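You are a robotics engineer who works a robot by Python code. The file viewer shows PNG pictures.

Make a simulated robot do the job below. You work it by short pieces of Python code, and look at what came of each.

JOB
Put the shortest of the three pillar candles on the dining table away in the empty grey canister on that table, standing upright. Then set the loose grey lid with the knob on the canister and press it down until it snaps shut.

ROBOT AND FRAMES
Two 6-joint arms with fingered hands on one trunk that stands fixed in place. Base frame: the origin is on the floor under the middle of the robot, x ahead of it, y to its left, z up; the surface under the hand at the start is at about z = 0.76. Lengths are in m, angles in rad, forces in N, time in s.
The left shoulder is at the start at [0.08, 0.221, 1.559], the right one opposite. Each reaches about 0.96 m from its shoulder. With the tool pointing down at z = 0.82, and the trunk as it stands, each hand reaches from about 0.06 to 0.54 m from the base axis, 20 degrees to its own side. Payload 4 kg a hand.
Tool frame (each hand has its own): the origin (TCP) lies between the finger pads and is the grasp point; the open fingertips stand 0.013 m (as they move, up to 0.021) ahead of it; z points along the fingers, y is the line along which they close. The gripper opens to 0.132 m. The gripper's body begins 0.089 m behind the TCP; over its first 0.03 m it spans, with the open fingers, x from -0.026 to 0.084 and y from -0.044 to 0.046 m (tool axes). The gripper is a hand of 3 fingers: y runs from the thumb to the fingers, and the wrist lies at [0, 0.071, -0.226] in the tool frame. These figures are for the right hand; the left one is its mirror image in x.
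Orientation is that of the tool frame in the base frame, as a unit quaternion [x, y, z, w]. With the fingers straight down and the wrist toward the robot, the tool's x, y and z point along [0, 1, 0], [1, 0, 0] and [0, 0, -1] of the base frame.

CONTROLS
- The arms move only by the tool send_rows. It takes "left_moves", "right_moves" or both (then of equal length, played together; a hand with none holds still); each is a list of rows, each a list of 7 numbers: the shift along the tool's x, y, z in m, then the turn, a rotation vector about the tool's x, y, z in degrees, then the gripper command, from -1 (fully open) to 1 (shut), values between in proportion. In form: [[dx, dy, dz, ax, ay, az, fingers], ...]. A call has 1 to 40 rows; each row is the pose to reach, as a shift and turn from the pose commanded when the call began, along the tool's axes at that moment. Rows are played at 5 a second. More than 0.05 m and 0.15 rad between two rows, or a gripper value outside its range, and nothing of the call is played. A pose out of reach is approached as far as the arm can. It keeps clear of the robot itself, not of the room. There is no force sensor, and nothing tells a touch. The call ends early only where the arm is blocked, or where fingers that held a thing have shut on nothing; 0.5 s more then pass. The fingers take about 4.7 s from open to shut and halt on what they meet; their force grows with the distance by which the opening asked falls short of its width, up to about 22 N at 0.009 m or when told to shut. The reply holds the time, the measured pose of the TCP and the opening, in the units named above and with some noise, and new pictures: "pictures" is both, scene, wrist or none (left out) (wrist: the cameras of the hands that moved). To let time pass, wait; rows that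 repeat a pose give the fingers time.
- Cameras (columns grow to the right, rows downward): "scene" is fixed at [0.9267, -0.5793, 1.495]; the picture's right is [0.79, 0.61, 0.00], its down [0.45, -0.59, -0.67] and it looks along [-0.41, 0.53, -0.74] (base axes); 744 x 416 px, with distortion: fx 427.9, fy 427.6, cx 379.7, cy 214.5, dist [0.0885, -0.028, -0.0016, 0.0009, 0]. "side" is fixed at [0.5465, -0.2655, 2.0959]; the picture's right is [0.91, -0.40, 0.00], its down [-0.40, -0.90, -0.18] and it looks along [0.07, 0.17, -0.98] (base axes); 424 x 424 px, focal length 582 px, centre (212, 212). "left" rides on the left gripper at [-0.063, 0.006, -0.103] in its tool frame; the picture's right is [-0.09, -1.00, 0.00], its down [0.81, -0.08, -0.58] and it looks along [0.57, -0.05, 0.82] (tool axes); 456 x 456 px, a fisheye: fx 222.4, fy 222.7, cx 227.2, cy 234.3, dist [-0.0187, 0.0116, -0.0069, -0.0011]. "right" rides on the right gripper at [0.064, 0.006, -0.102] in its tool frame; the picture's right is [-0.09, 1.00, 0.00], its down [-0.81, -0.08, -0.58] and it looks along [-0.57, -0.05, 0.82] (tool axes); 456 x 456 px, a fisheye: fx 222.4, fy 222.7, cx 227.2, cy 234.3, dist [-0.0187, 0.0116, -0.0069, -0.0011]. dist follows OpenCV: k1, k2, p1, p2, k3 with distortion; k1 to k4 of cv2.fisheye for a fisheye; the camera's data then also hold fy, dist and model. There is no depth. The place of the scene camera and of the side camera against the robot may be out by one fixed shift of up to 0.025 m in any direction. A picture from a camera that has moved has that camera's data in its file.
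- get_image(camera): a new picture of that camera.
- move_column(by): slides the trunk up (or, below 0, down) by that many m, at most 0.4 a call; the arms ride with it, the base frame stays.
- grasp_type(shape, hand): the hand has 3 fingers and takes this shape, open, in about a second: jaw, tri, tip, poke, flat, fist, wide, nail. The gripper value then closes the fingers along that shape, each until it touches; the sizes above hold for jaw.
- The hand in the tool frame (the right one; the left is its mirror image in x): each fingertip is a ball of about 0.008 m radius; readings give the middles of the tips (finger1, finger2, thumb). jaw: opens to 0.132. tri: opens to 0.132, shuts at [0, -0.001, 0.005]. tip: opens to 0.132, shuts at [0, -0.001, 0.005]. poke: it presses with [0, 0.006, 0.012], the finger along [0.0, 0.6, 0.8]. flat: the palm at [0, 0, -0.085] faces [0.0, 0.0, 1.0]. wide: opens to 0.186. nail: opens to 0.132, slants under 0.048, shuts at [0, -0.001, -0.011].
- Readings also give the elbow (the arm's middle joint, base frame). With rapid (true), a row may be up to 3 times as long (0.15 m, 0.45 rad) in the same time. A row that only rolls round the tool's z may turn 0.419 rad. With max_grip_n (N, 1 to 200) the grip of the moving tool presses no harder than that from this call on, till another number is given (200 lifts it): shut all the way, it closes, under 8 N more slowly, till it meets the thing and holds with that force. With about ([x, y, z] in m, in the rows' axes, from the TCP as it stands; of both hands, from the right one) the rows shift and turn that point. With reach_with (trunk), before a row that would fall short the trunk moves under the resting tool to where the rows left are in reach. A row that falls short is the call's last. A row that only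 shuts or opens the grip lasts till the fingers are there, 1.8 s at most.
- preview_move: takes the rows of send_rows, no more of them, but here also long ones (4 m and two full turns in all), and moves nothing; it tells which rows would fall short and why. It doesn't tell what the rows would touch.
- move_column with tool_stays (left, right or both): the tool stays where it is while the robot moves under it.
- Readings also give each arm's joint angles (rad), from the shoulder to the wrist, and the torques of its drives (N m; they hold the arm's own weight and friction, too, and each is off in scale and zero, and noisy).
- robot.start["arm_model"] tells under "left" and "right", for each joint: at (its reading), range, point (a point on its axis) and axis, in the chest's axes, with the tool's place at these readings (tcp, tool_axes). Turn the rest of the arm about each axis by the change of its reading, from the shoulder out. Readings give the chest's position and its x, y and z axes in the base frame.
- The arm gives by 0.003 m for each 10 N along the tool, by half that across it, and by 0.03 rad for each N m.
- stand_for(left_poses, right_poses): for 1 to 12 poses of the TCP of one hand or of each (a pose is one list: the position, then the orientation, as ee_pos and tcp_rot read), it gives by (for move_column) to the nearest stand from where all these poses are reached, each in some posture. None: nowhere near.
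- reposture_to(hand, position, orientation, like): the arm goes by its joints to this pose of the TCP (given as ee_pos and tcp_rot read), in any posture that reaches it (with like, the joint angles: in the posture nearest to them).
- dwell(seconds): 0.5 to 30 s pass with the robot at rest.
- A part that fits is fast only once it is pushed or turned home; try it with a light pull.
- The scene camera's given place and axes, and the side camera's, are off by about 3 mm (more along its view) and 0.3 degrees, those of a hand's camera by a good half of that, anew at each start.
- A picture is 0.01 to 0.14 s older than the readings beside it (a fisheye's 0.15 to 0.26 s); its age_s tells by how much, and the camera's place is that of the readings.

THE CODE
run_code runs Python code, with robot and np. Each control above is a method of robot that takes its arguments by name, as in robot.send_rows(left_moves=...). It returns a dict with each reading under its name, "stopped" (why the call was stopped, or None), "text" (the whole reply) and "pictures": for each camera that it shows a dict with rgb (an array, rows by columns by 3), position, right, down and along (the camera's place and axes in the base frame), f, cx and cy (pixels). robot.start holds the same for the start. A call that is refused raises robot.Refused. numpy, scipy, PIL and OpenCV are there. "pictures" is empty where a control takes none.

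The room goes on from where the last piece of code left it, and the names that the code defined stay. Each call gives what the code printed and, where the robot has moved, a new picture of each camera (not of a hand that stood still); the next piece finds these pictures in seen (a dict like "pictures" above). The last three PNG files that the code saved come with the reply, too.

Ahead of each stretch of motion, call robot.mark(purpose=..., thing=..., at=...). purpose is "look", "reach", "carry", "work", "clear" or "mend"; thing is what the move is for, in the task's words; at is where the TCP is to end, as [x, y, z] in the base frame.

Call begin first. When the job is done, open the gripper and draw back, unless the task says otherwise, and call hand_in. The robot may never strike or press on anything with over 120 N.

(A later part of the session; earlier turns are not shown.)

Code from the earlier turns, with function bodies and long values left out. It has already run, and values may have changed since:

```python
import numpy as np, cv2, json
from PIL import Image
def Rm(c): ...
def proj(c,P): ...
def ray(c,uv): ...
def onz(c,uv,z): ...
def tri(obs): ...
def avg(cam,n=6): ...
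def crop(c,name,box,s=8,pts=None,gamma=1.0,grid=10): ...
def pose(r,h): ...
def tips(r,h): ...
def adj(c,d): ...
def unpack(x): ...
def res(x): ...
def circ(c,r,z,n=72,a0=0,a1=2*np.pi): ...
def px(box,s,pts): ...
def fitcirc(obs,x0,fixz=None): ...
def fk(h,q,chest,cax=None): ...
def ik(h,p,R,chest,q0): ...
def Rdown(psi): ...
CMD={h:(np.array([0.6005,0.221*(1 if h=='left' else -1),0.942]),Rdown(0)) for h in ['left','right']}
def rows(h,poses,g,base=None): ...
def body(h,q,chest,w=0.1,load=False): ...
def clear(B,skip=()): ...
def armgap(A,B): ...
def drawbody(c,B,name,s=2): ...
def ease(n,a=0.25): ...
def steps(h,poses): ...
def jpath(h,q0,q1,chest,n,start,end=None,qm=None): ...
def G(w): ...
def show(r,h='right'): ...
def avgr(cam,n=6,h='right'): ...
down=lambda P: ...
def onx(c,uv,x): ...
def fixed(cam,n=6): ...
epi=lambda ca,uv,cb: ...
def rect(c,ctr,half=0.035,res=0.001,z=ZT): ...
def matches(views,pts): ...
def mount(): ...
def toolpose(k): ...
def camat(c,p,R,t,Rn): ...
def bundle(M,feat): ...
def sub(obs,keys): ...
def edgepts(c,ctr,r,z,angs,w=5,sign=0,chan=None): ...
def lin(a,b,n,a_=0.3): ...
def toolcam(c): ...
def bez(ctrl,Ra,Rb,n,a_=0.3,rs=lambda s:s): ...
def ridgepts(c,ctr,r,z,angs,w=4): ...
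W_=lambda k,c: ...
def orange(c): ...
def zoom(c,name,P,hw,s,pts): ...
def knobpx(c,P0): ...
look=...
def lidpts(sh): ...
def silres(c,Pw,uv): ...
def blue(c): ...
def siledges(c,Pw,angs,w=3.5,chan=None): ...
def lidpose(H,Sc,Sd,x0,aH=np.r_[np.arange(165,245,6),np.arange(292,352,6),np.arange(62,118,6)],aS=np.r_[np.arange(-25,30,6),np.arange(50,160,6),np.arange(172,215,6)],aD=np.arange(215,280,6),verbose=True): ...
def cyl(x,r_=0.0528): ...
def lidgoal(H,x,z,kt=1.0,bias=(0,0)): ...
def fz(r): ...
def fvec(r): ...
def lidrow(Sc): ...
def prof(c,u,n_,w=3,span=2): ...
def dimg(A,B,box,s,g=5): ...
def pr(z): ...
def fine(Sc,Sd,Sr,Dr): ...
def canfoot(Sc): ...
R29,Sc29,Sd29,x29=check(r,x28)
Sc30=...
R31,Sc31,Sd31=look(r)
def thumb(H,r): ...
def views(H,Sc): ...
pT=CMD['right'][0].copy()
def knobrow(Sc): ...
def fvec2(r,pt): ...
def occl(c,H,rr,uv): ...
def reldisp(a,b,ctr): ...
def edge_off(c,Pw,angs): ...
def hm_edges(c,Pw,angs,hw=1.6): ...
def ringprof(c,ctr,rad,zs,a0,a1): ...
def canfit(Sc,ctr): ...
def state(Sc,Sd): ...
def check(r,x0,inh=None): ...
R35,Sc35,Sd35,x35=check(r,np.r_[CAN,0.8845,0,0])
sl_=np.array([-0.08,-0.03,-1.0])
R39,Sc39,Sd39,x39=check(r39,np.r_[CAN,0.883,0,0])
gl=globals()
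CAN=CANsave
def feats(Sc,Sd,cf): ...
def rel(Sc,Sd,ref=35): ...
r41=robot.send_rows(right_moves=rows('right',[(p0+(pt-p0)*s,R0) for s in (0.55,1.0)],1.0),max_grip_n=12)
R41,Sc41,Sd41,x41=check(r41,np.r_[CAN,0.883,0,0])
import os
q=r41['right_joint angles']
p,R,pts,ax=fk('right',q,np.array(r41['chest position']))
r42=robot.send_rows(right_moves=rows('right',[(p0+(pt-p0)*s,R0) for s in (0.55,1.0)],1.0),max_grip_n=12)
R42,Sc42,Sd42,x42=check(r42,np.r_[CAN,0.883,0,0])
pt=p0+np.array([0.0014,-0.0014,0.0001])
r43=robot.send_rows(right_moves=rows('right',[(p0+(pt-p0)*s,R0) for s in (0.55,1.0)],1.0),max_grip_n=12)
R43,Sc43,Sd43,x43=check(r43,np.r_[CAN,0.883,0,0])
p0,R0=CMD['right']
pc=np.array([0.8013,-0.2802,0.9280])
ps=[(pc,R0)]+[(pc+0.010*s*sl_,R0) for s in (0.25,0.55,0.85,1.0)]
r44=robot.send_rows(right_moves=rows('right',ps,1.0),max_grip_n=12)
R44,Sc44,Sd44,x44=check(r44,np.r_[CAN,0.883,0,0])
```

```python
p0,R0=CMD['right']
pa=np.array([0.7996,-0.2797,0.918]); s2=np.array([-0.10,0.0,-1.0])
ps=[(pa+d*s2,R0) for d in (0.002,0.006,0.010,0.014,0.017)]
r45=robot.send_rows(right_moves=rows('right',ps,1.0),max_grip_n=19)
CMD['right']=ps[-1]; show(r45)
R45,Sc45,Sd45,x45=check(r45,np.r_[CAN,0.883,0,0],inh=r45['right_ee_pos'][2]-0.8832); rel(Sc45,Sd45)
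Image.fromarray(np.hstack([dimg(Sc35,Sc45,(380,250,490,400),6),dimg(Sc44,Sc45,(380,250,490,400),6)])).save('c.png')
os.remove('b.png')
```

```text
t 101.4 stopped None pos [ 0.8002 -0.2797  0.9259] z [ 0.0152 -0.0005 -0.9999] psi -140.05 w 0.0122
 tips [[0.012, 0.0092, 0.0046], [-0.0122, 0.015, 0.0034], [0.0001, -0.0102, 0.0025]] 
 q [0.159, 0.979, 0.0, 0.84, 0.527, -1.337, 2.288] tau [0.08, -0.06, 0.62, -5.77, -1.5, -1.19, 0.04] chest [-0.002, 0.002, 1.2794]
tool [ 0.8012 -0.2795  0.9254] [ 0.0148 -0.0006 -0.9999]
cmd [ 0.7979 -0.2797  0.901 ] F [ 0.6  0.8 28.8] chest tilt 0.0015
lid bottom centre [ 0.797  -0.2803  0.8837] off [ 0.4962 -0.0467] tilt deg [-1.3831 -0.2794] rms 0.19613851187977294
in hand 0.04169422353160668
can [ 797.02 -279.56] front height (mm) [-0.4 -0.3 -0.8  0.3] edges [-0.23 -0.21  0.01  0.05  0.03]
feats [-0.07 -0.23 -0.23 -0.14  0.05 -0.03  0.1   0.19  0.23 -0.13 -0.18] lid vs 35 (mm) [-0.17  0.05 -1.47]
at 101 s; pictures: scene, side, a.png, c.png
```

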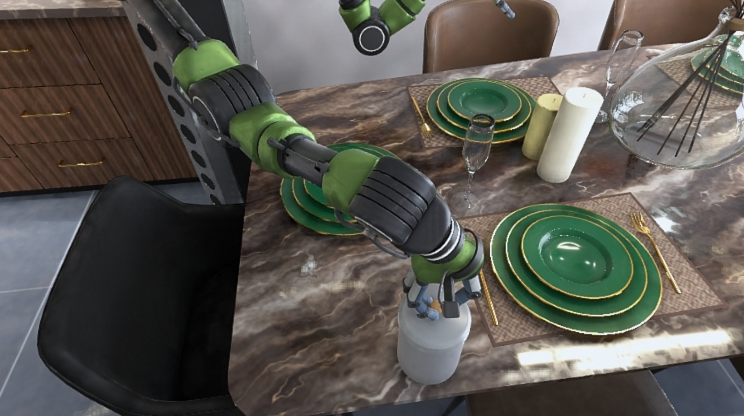

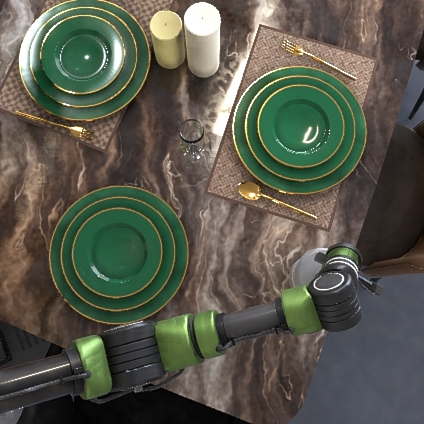

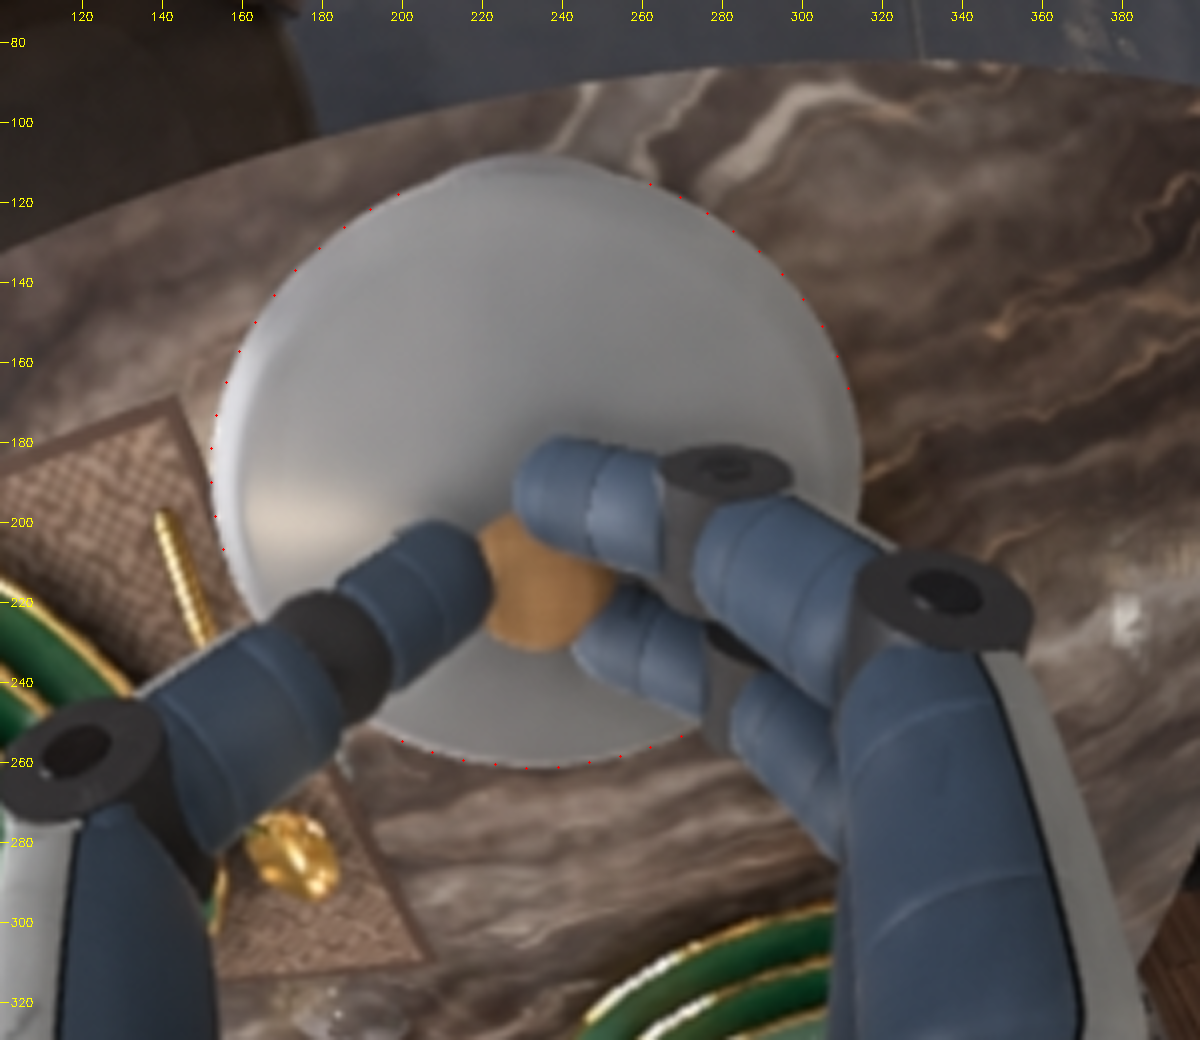

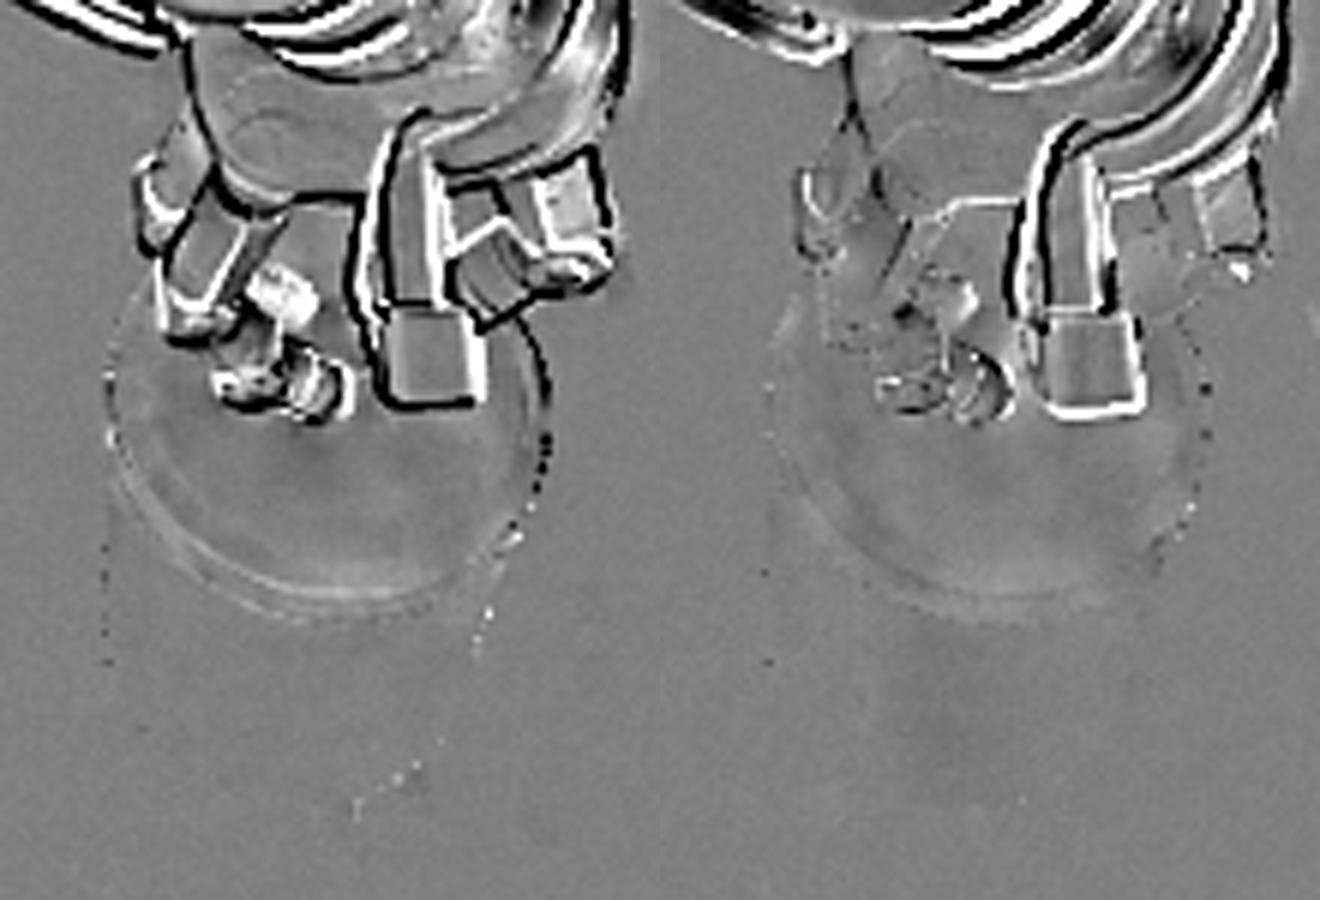

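```python
p0,R0=CMD['right']
pa=np.array([0.7998,-0.2795,0.918])
ps=[(pa+d*s2,R0) for d in (0.021,0.025,0.027,0.027,0.024,0.018,0.011,0.004,-0.001,-0.003)]
r46=robot.send_rows(right_moves=rows('right',ps,1.0),max_grip_n=19)
CMD['right']=ps[-1]; show(r46)
if r46['stopped']: print(r46['text'])
R46,Sc46,Sd46,x46=check(r46,np.r_[CAN,0.883,0,0],inh=r46['right_ee_pos'][2]-0.8832); rel(Sc46,Sd46)
Image.fromarray(np.hstack([dimg(Sc35,Sc46,(380,250,490,400),6),dimg(Sc45,Sc46,(380,250,490,400),6)])).save('c.png')
os.remove('b.png')
```

```text
t 103.7 stopped None pos [ 0.8014 -0.2804  0.9272] z [-0.0018  0.0008 -1.    ] psi -140.16 w 0.0108
 tips [[0.012, 0.0092, 0.0046], [-0.0115, 0.0153, 0.0052], [0.0001, -0.0102, 0.0025]] 
 q [0.157, 0.981, 0.0, 0.853, 0.524, -1.36, 2.302] tau [0.36, 13.07, 0.33, 3.93, 0.02, -0.17, 0.05] chest [0.0029, 0.0008, 1.2792]
tool [ 0.801  -0.2799  0.9275] [-0.0012  0.0027 -1.    ]
cmd [ 0.8001 -0.2795  0.921 ] F [1.1 0.2 6.4] chest tilt -0.0021
lid bottom centre [ 0.7966 -0.2806  0.8848] off [ 0.0815 -0.3993] tilt deg [-1.5123 -0.1465] rms 0.22092817923982122
in hand 0.042658569908537225
can [ 797.03 -279.56] front height (mm) [-0.5 -0.3 -0.8  0.3] edges [-0.24 -0.22 -0.    0.05  0.01]
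feats [-0.04 -0.24 -0.25 -0.14  0.04 -0.04  0.1   0.18  0.21 -0.12 -0.21] lid vs 35 (mm) [-0.18  0.02 -1.46]
at 104 s; pictures: scene, side, a.png, c.png
```

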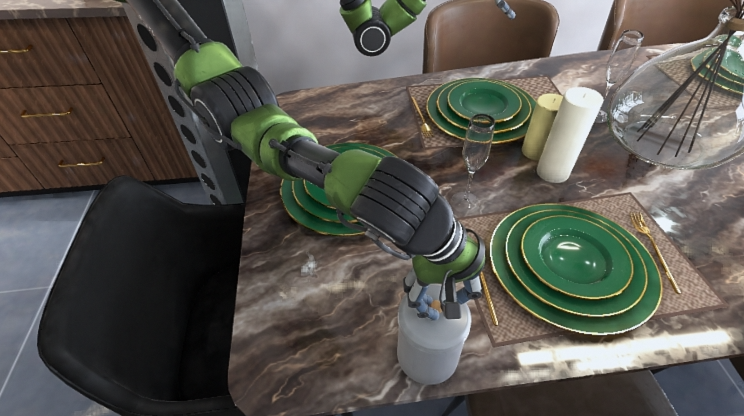

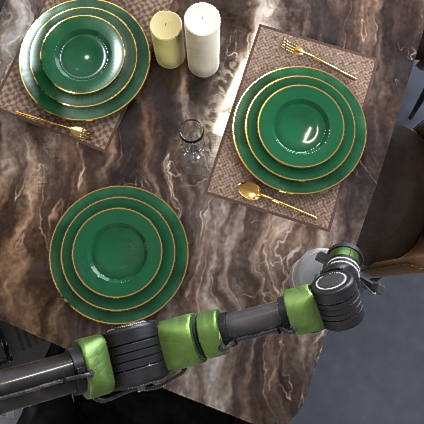

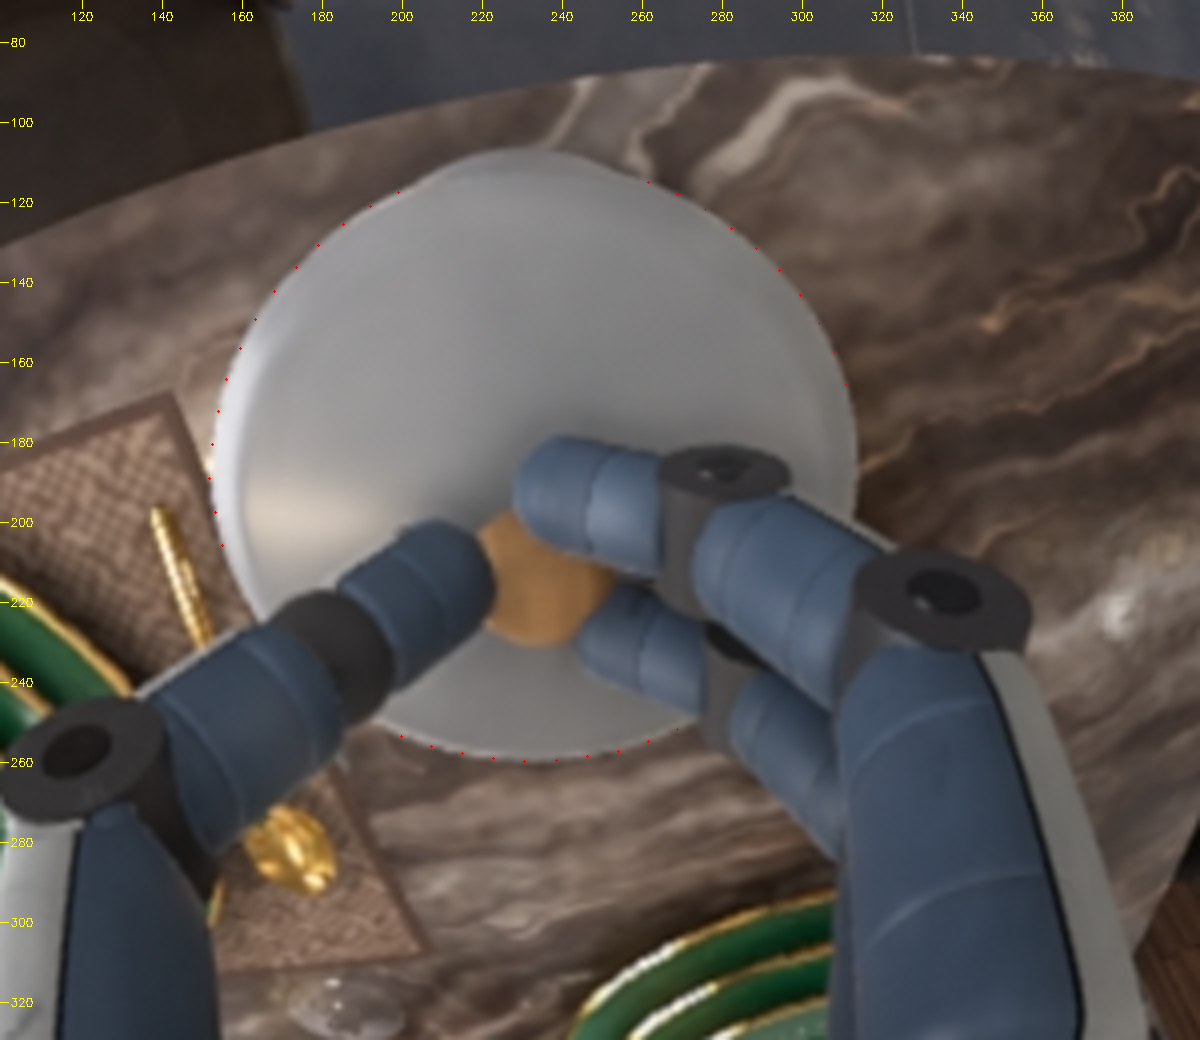

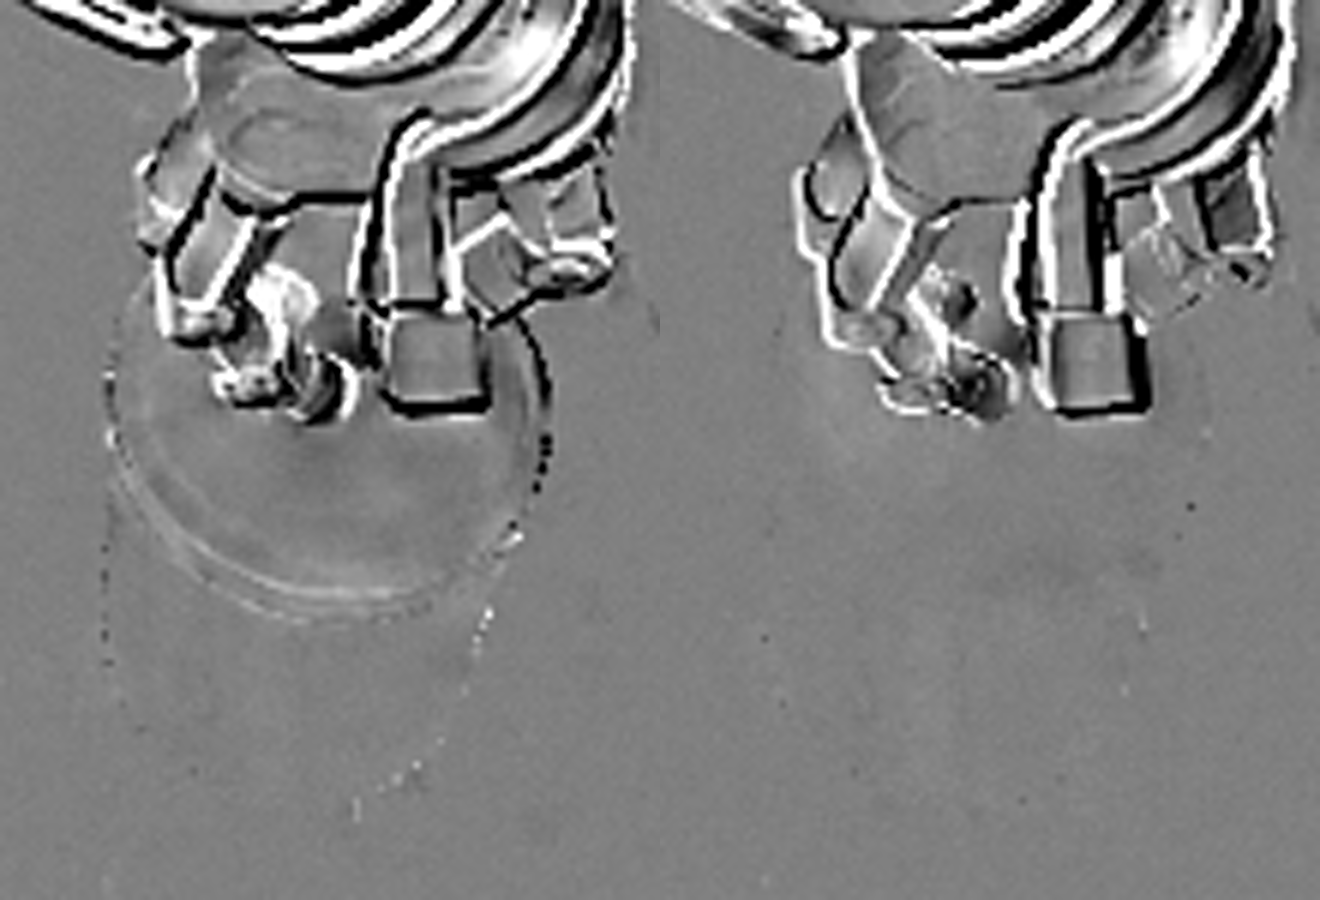

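```python
p0,R0=CMD['right']
pt=p0+np.array([0.0011,-0.0002,0.0053])
robot.mark(purpose='clear',thing='grey lid',at=[float(pt[0]),float(pt[1]),0.96])
rw=rows('right',[(p0+(pt-p0)*0.6,R0),(pt,R0),(pt,R0)],[1.0,1.0,G(0.028)])
r47=robot.send_rows(right_moves=rw)
CMD['right']=(pt,R0); show(r47)
if r47['stopped']: print(r47['text'])
R47,Sc47,Sd47,x47=check(r47,np.r_[CAN,0.883,0,0],inh=r47['right_ee_pos'][2]-0.8836); rel(Sc47,Sd47)
Image.fromarray(np.hstack([dimg(Sc35,Sc47,(380,250,490,400),6),dimg(Sc46,Sc47,(380,250,490,400),6)])).save('c.png')
os.remove('b.png')
```

```text
t 105.5 stopped None pos [ 0.8012 -0.2807  0.9277] z [-0.0038  0.0062 -1.    ] psi -139.95 w 0.0275
 tips [[0.012, 0.022, 0.006], [-0.0115, 0.0218, 0.0047], [-0.0005, -0.0224, 0.0041]] 
 q [0.159, 0.979, 0.0, 0.859, 0.524, -1.367, 2.306] tau [0.29, 17.75, 0.18, 6.52, 0.51, 0.29, -0.03] chest [0.0042, 0.0018, 1.2778]
tool [ 0.8012 -0.2804  0.9271] [-0.0033  0.0059 -1.    ]
cmd [ 0.8012 -0.2797  0.9263] F [ 0.3 -0.1 -0. ] chest tilt -0.0031
lid bottom centre [ 0.7973 -0.2806  0.8825] off [ 0.7891 -0.4172] tilt deg [0.487  0.2669] rms 0.22660926927801675
in hand 0.044666231905246656
can [ 797.03 -279.55] front height (mm) [-0.4 -0.3 -0.8  0.3] edges [-0.25 -0.21 -0.    0.07  0.05]
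feats [-0.58 -0.21 -0.24 -0.13  0.03 -0.02  0.13  0.19  0.28 -0.11 -0.18] lid vs 35 (mm) [-0.19  0.11 -1.73]
at 105 s; pictures: scene, right, side, a.png, c.png
```

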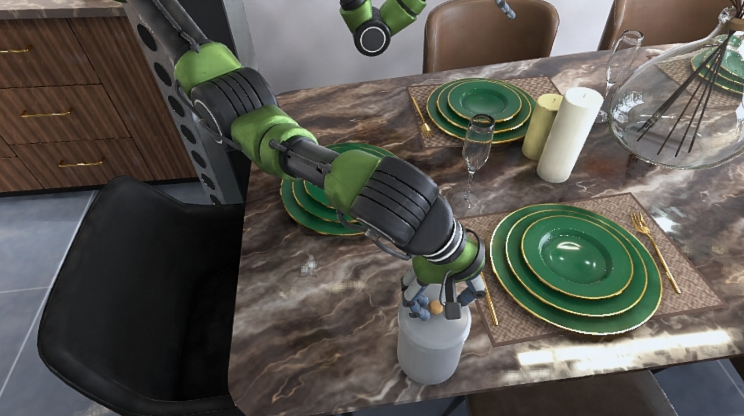

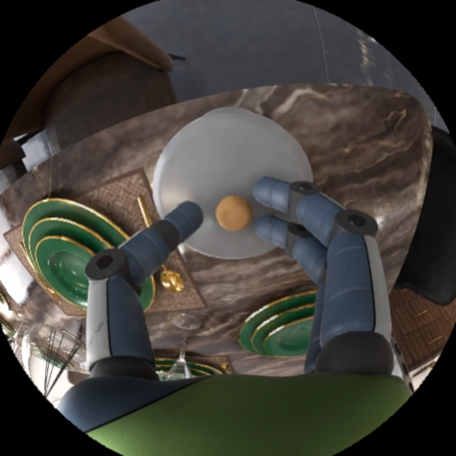

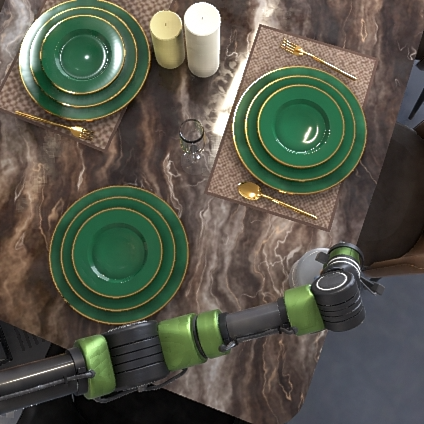

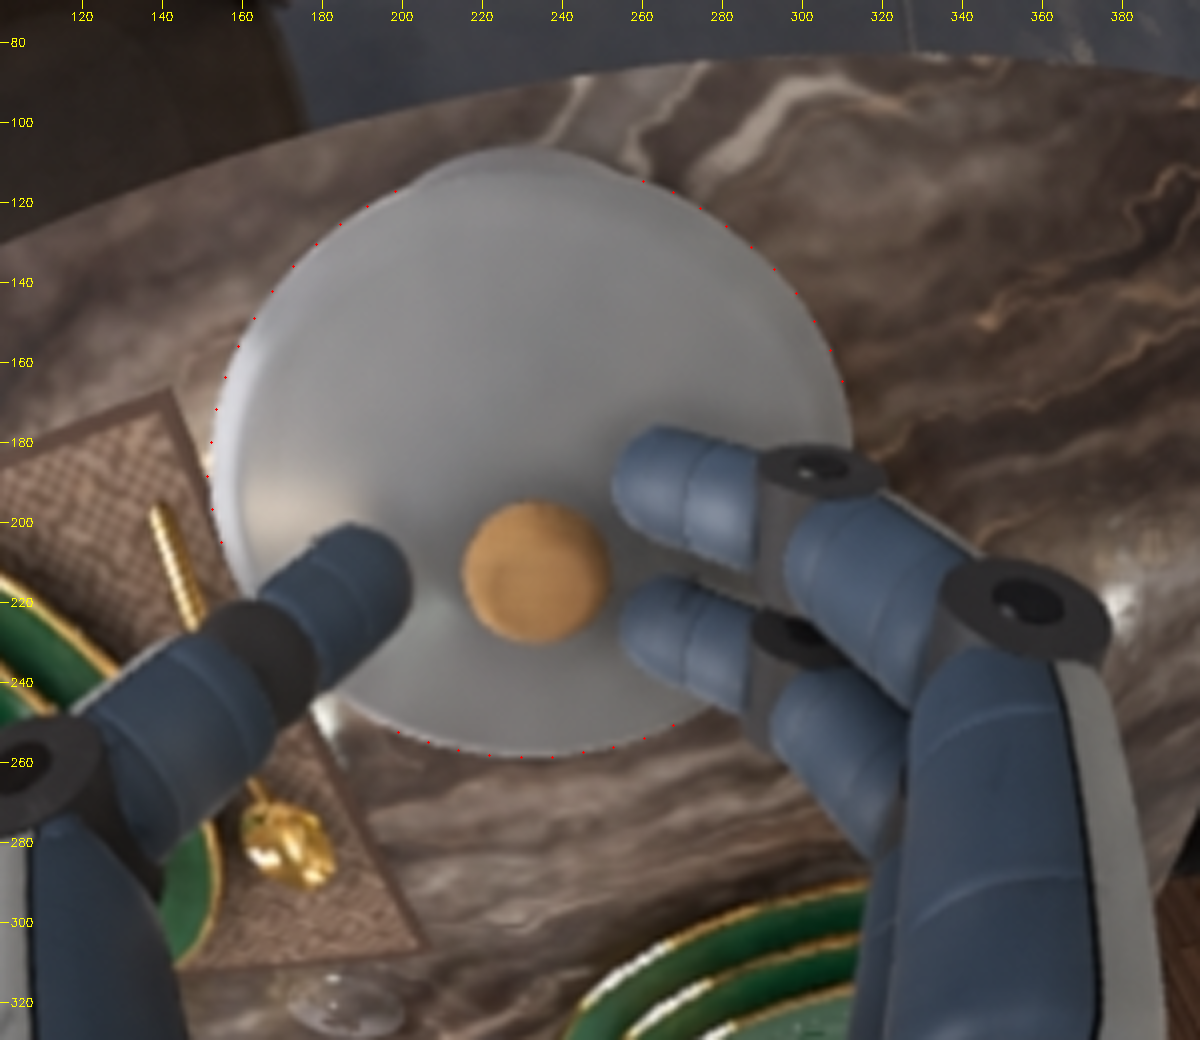

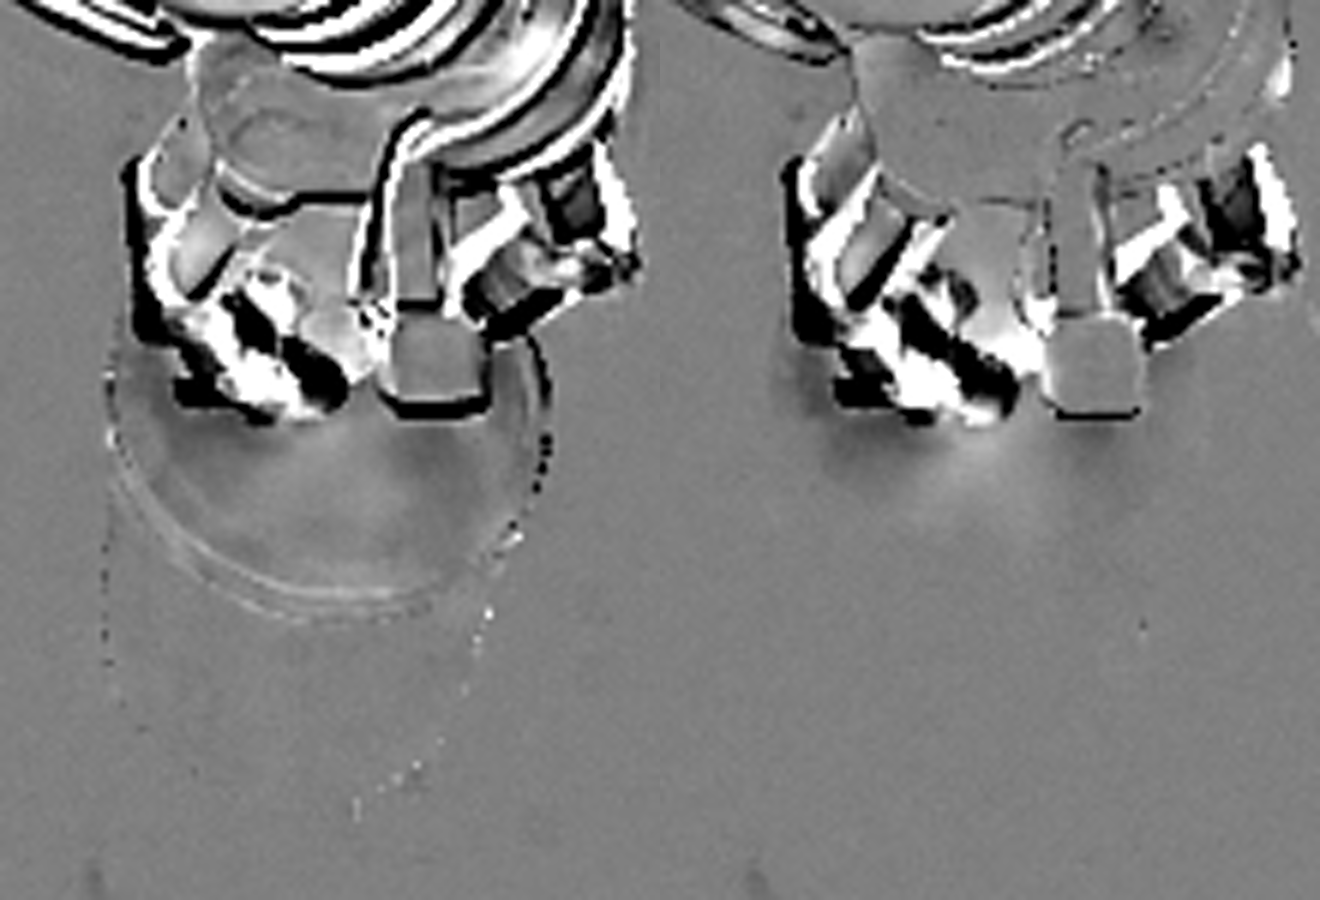

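```python
for i in (31,32,33): 
    r=gl[f'r{i}']; print(i,fvec2(r,[0,-0.025,0.009]).round(1),r['right_fingertips'][2],gl[f'R{i}']['tool'][0],gl[f'R{i}']['tool'][1].apply([0,0,1]),thumb(gl[f'R{i}'],r))
print(pT)
T=toolcam(R47); u,a=knobpx(T,np.array([0,0.002,0.007])); kt_=onz(T,u,R47['tool'][0][2]-0.9197); print('knob in tool',u,a,kt_)
print('knob world',R47['tool'][0]+R47['tool'][1].apply(np.ravel(kt_)))
```

```text
31 [0.1 0.1 0.5] [0.0008, -0.0272, 0.0039] [ 0.7726 -0.298   0.9457] [ 0.037   0.0246 -0.999 ] [ 0.7942 -0.2811  0.943 ]
32 [-1.4  1.7 17.5] [0.0009, -0.0257, 0.002] [ 0.7726 -0.2949  0.9378] [ 0.0599  0.0321 -0.9977] [ 0.793  -0.279   0.9376]
33 [-6.   0.7 36.1] [0.0001, -0.025, 0.0039] [ 0.7732 -0.2955  0.937 ] [ 0.0839  0.0451 -0.9955] [ 0.7926 -0.2793  0.9355]
[ 0.7736 -0.2984  0.9453]
knob in tool (np.float64(233.89866156787764), np.float64(212.51720841300192)) 1046 [[-0.0018  0.0032  0.0074]]
knob world [ 0.7976 -0.281   0.9197]
at 105 s; pictures: none, as the robot has not moved
```

```python
p0,R0=CMD['right']
KN=np.array([0.7972,-0.2805]); th=np.array([-0.0003,-0.0225,0.004])
tgt=np.r_[KN,0.9405]-R0.apply(th); print(tgt)
P=bez([p0,p0+[0,0,0.022],p0+[0,0,0.027],tgt+[0,0,0.010],tgt],R0,R0,7,0.35)
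for p,_ in P:
    t_=p+R0.apply(th); print(np.round(t_,4),round(np.linalg.norm(t_-np.r_[KN,0.9205])-0.0185,4))
robot.mark(purpose='work',thing='grey lid on the canister',at=[float(tgt[0]),float(tgt[1]),0.938])
r48=robot.send_rows(right_moves=rows('right',P,G(0.028))); CMD['right']=P[-1]; show(r48)
R48,Sc48,Sd48=look(r48); print('F',fvec2(r48,[0,-0.022,0.009]).round(1),'thumb',thumb(R48,r48)); state(Sc48,Sd48); rel(Sc48,Sd48)
views(R48,Sc48)
Image.fromarray(np.hstack([dimg(Sc35,Sc48,(380,250,490,400),6),dimg(Sc47,Sc48,(380,250,490,400),6)])).save('c.png')
```

```text
[ 0.7801 -0.2952  0.9445]
[ 0.8183 -0.265   0.9247] 0.008
[ 0.8181 -0.2651  0.9317] 0.0098
[ 0.8163 -0.2664  0.9411] 0.013
[ 0.81   -0.2711  0.9467] 0.0122
[ 0.8022 -0.2768  0.9465] 0.0083
[ 0.7977 -0.2802  0.9428] 0.0038
[ 0.7972 -0.2805  0.9405] 0.0015
t 107.2 stopped None pos [ 0.78   -0.2953  0.9445] z [-0.0037  0.0062 -1.    ] psi -140.05 w 0.0269
 tips [[0.012, 0.022, 0.006], [-0.0115, 0.0218, 0.0047], [-0.0005, -0.0224, 0.0041]] 
 q [0.188, 0.923, 0.0, 1.023, 0.529, -1.473, 2.335] tau [0.52, 16.75, 0.21, 6.3, 0.51, 0.28, -0.11] chest [0.0042, 0.0017, 1.2778]
tool [ 0.7799 -0.2957  0.9447] [-0.0041  0.0053 -1.    ]
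F [-0.  -0.   0.8] thumb [ 0.7967 -0.2809  0.9407]
can [ 797.02 -279.55] front height (mm) [-0.4 -0.3 -0.8  0.4] edges [-0.16 -0.21 -0.    0.04 -0.06]
feats [ 0.01 -0.26 -0.25 -0.13  0.04 -0.03  0.08  0.04  0.13 -0.17 -0.25] lid vs 35 (mm) [-0.11 -0.1  -1.36]
at 107 s; pictures: scene, right, side, a.png, b.png, c.png
```

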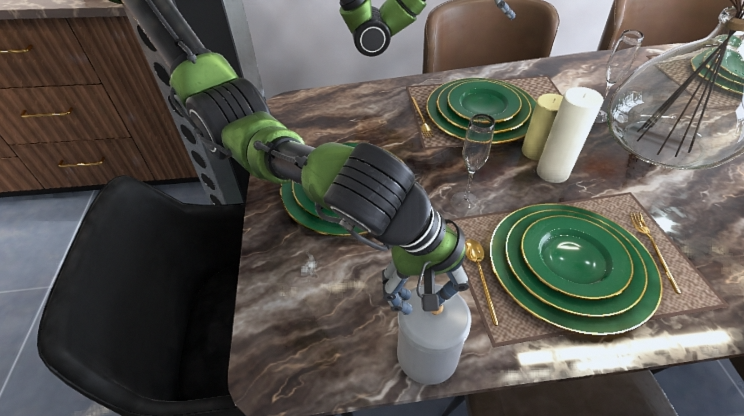

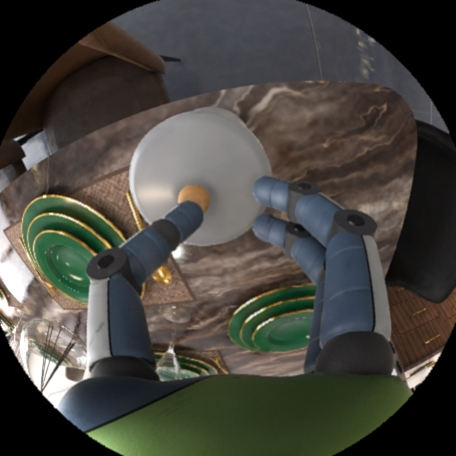

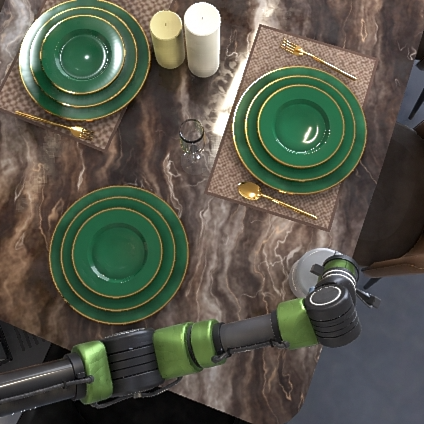

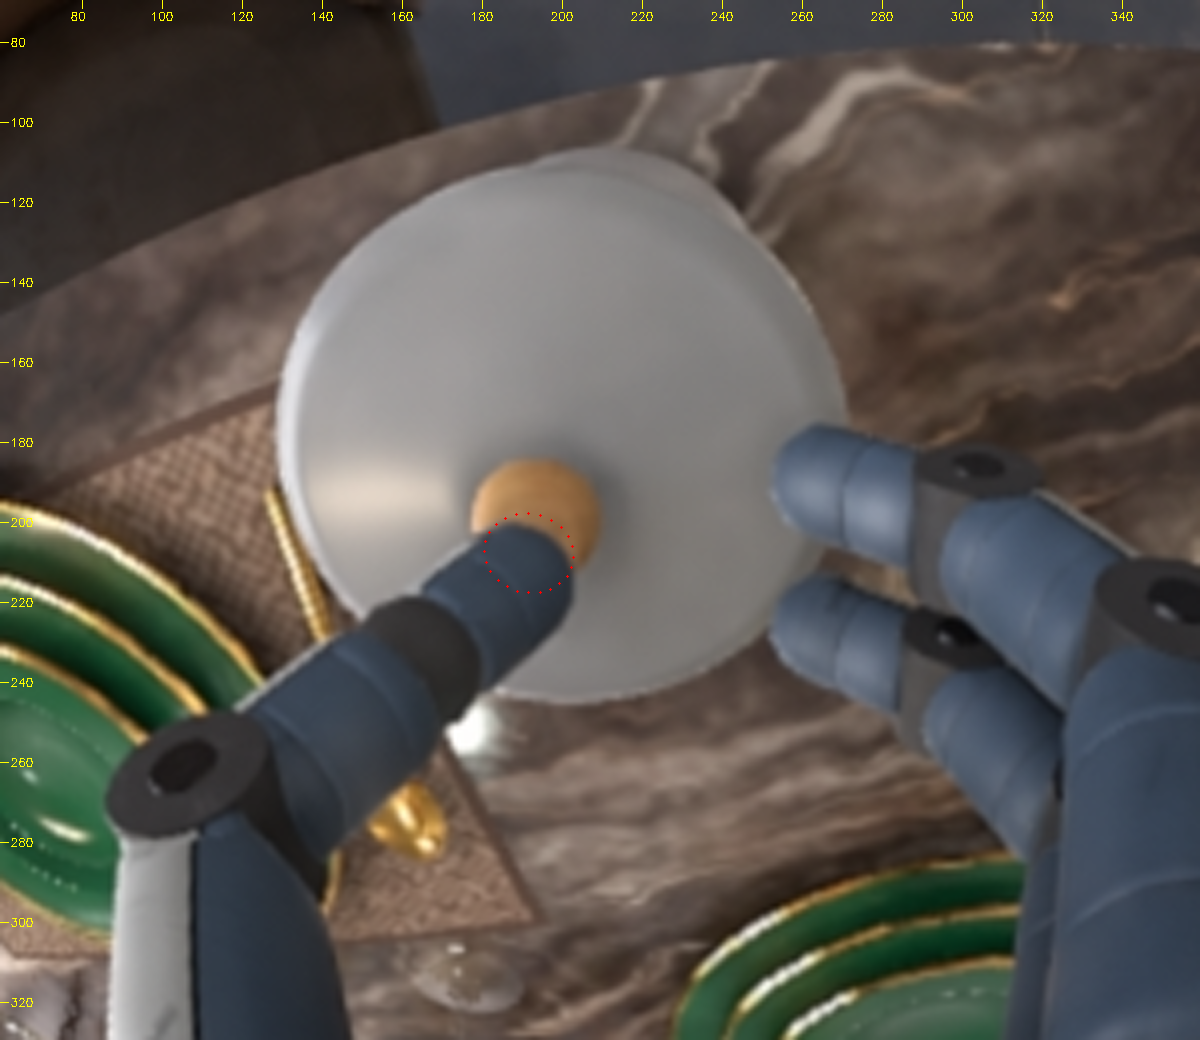

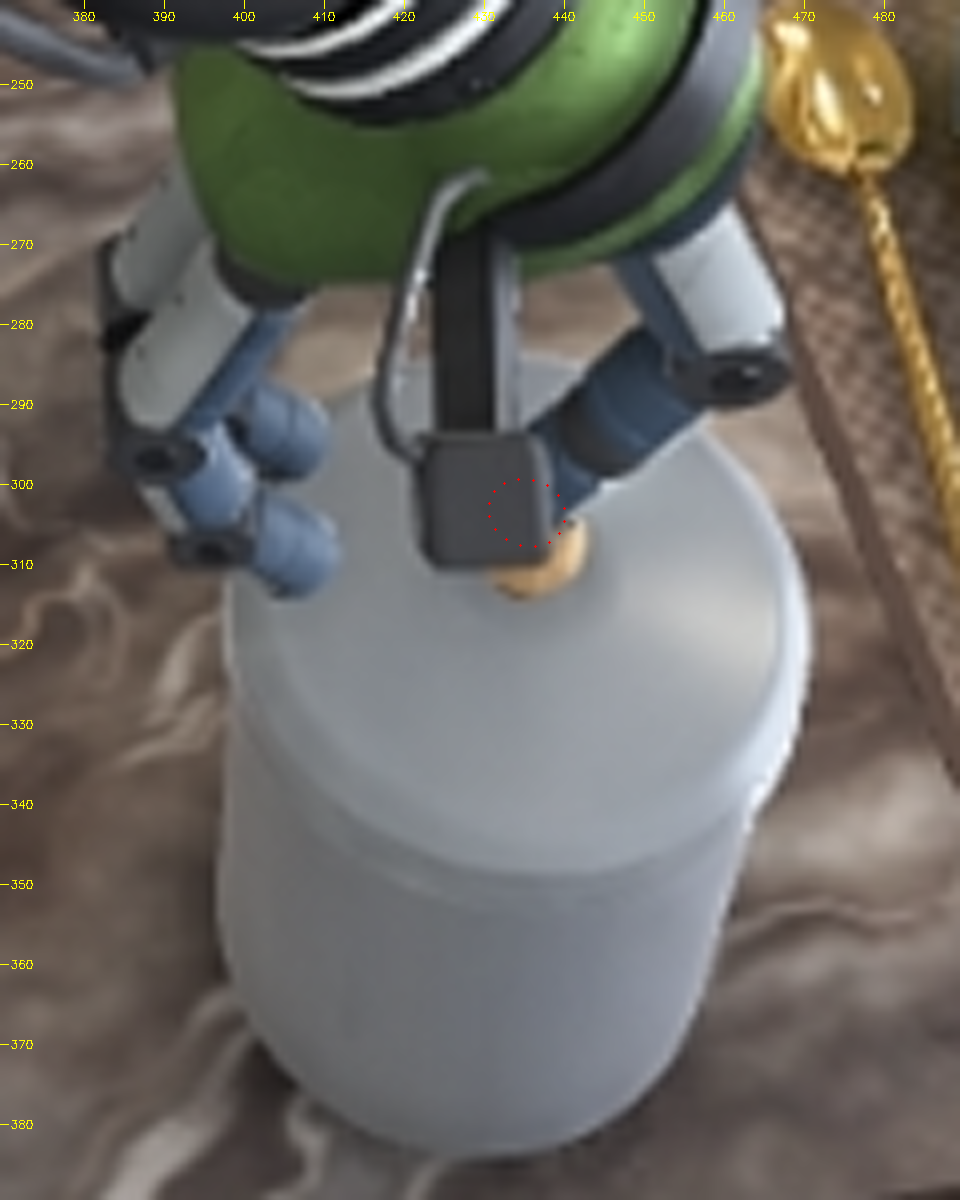

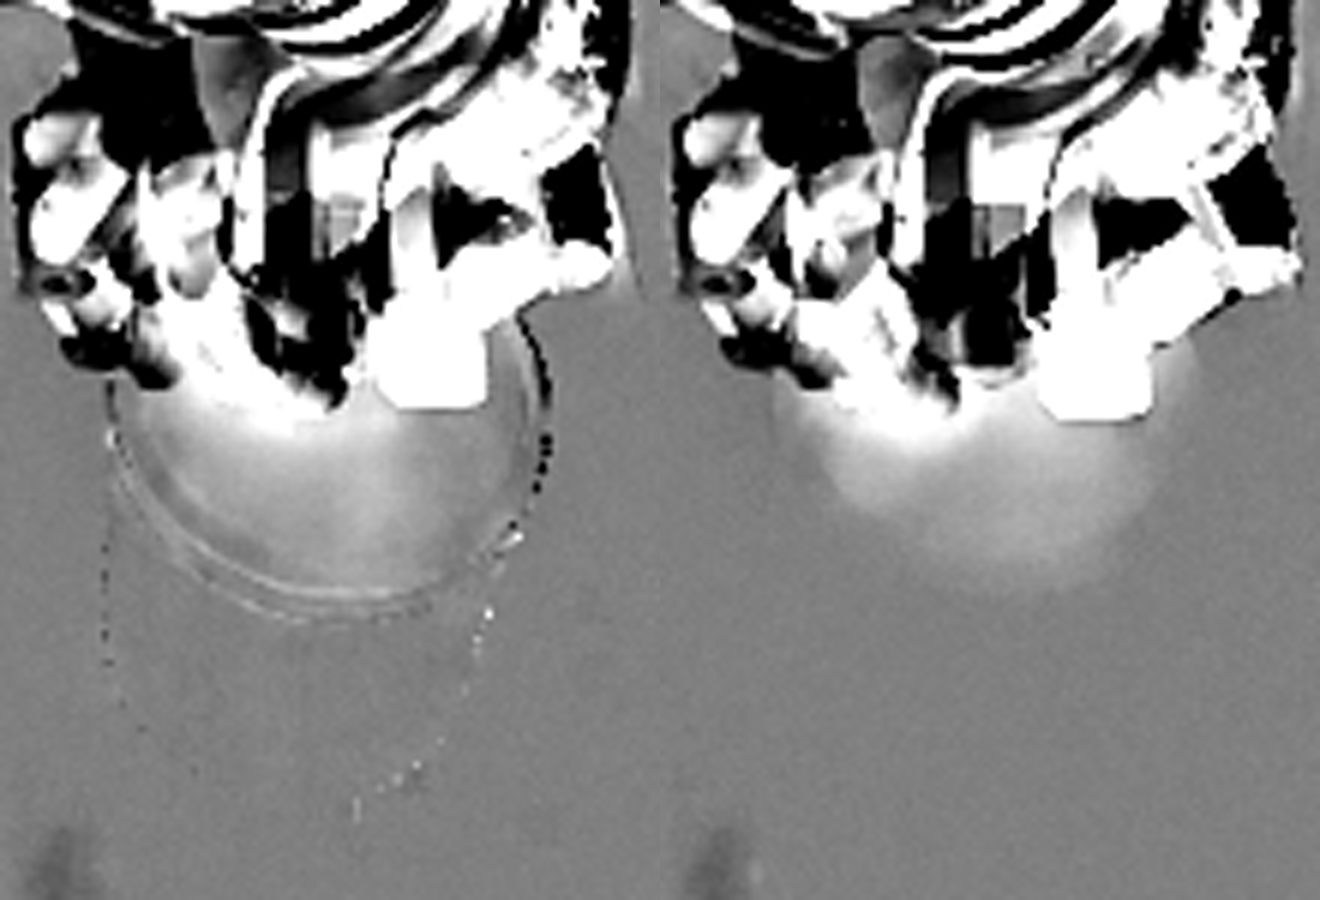

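```python
pT,R0=CMD['right']; pT=pT.copy()
s3=np.array([-0.10,0.04,-1.0]); pC=np.array([pT[0],pT[1],0.9385])
ps=[(pT+[0,0,-0.003],R0),(pC,R0)]+[(pC+d*s3,R0) for d in (0.004,0.009,0.014,0.018,0.020)]
r49=robot.send_rows(right_moves=rows('right',ps,G(0.028))); CMD['right']=ps[-1]; show(r49)
R49,Sc49,Sd49=look(r49); print('F',fvec2(r49,[0,-0.022,0.009]).round(1),r49['chest axes'][0],'thumb',thumb(R49,r49)); state(Sc49,Sd49); rel(Sc49,Sd49)
views(R49,Sc49); os.remove('b.png')
Image.fromarray(np.hstack([dimg(Sc35,Sc49,(380,250,490,400),6),dimg(Sc48,Sc49,(380,250,490,400),6)])).save('c.png')
```

```text
t 109.3 stopped None pos [ 0.7798 -0.2934  0.9367] z [ 0.0272  0.0204 -0.9994] psi -139.95 w 0.029
 tips [[0.012, 0.022, 0.006], [-0.0115, 0.0218, 0.0047], [0.0006, -0.0205, 0.0032]] 
 q [0.192, 0.908, 0.0, 1.012, 0.552, -1.428, 2.311] tau [1.17, 2.48, 0.29, -3.58, -2.3, -1.53, -0.13] chest [-0.0006, 0.0013, 1.279]
tool [ 0.7804 -0.2932  0.9372] [ 0.0277  0.0191 -0.9994]
F [ 0.7  2.  24. ] [1.0, -0.0001, 0.0007] thumb [ 0.7965 -0.2804  0.9347]
can [ 797.03 -279.58] front height (mm) [-0.6 -0.2 -0.8  0.4] edges [-0.17 -0.21 -0.1   0.08 -0.05]
feats [-0.   -0.25 -0.23 -0.15 -0.1   0.03  0.11 -0.35  0.11 -0.15 -0.25] lid vs 35 (mm) [-0.15 -0.07 -1.34]
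at 109 s; pictures: scene, right, side, a.png, c.png
```

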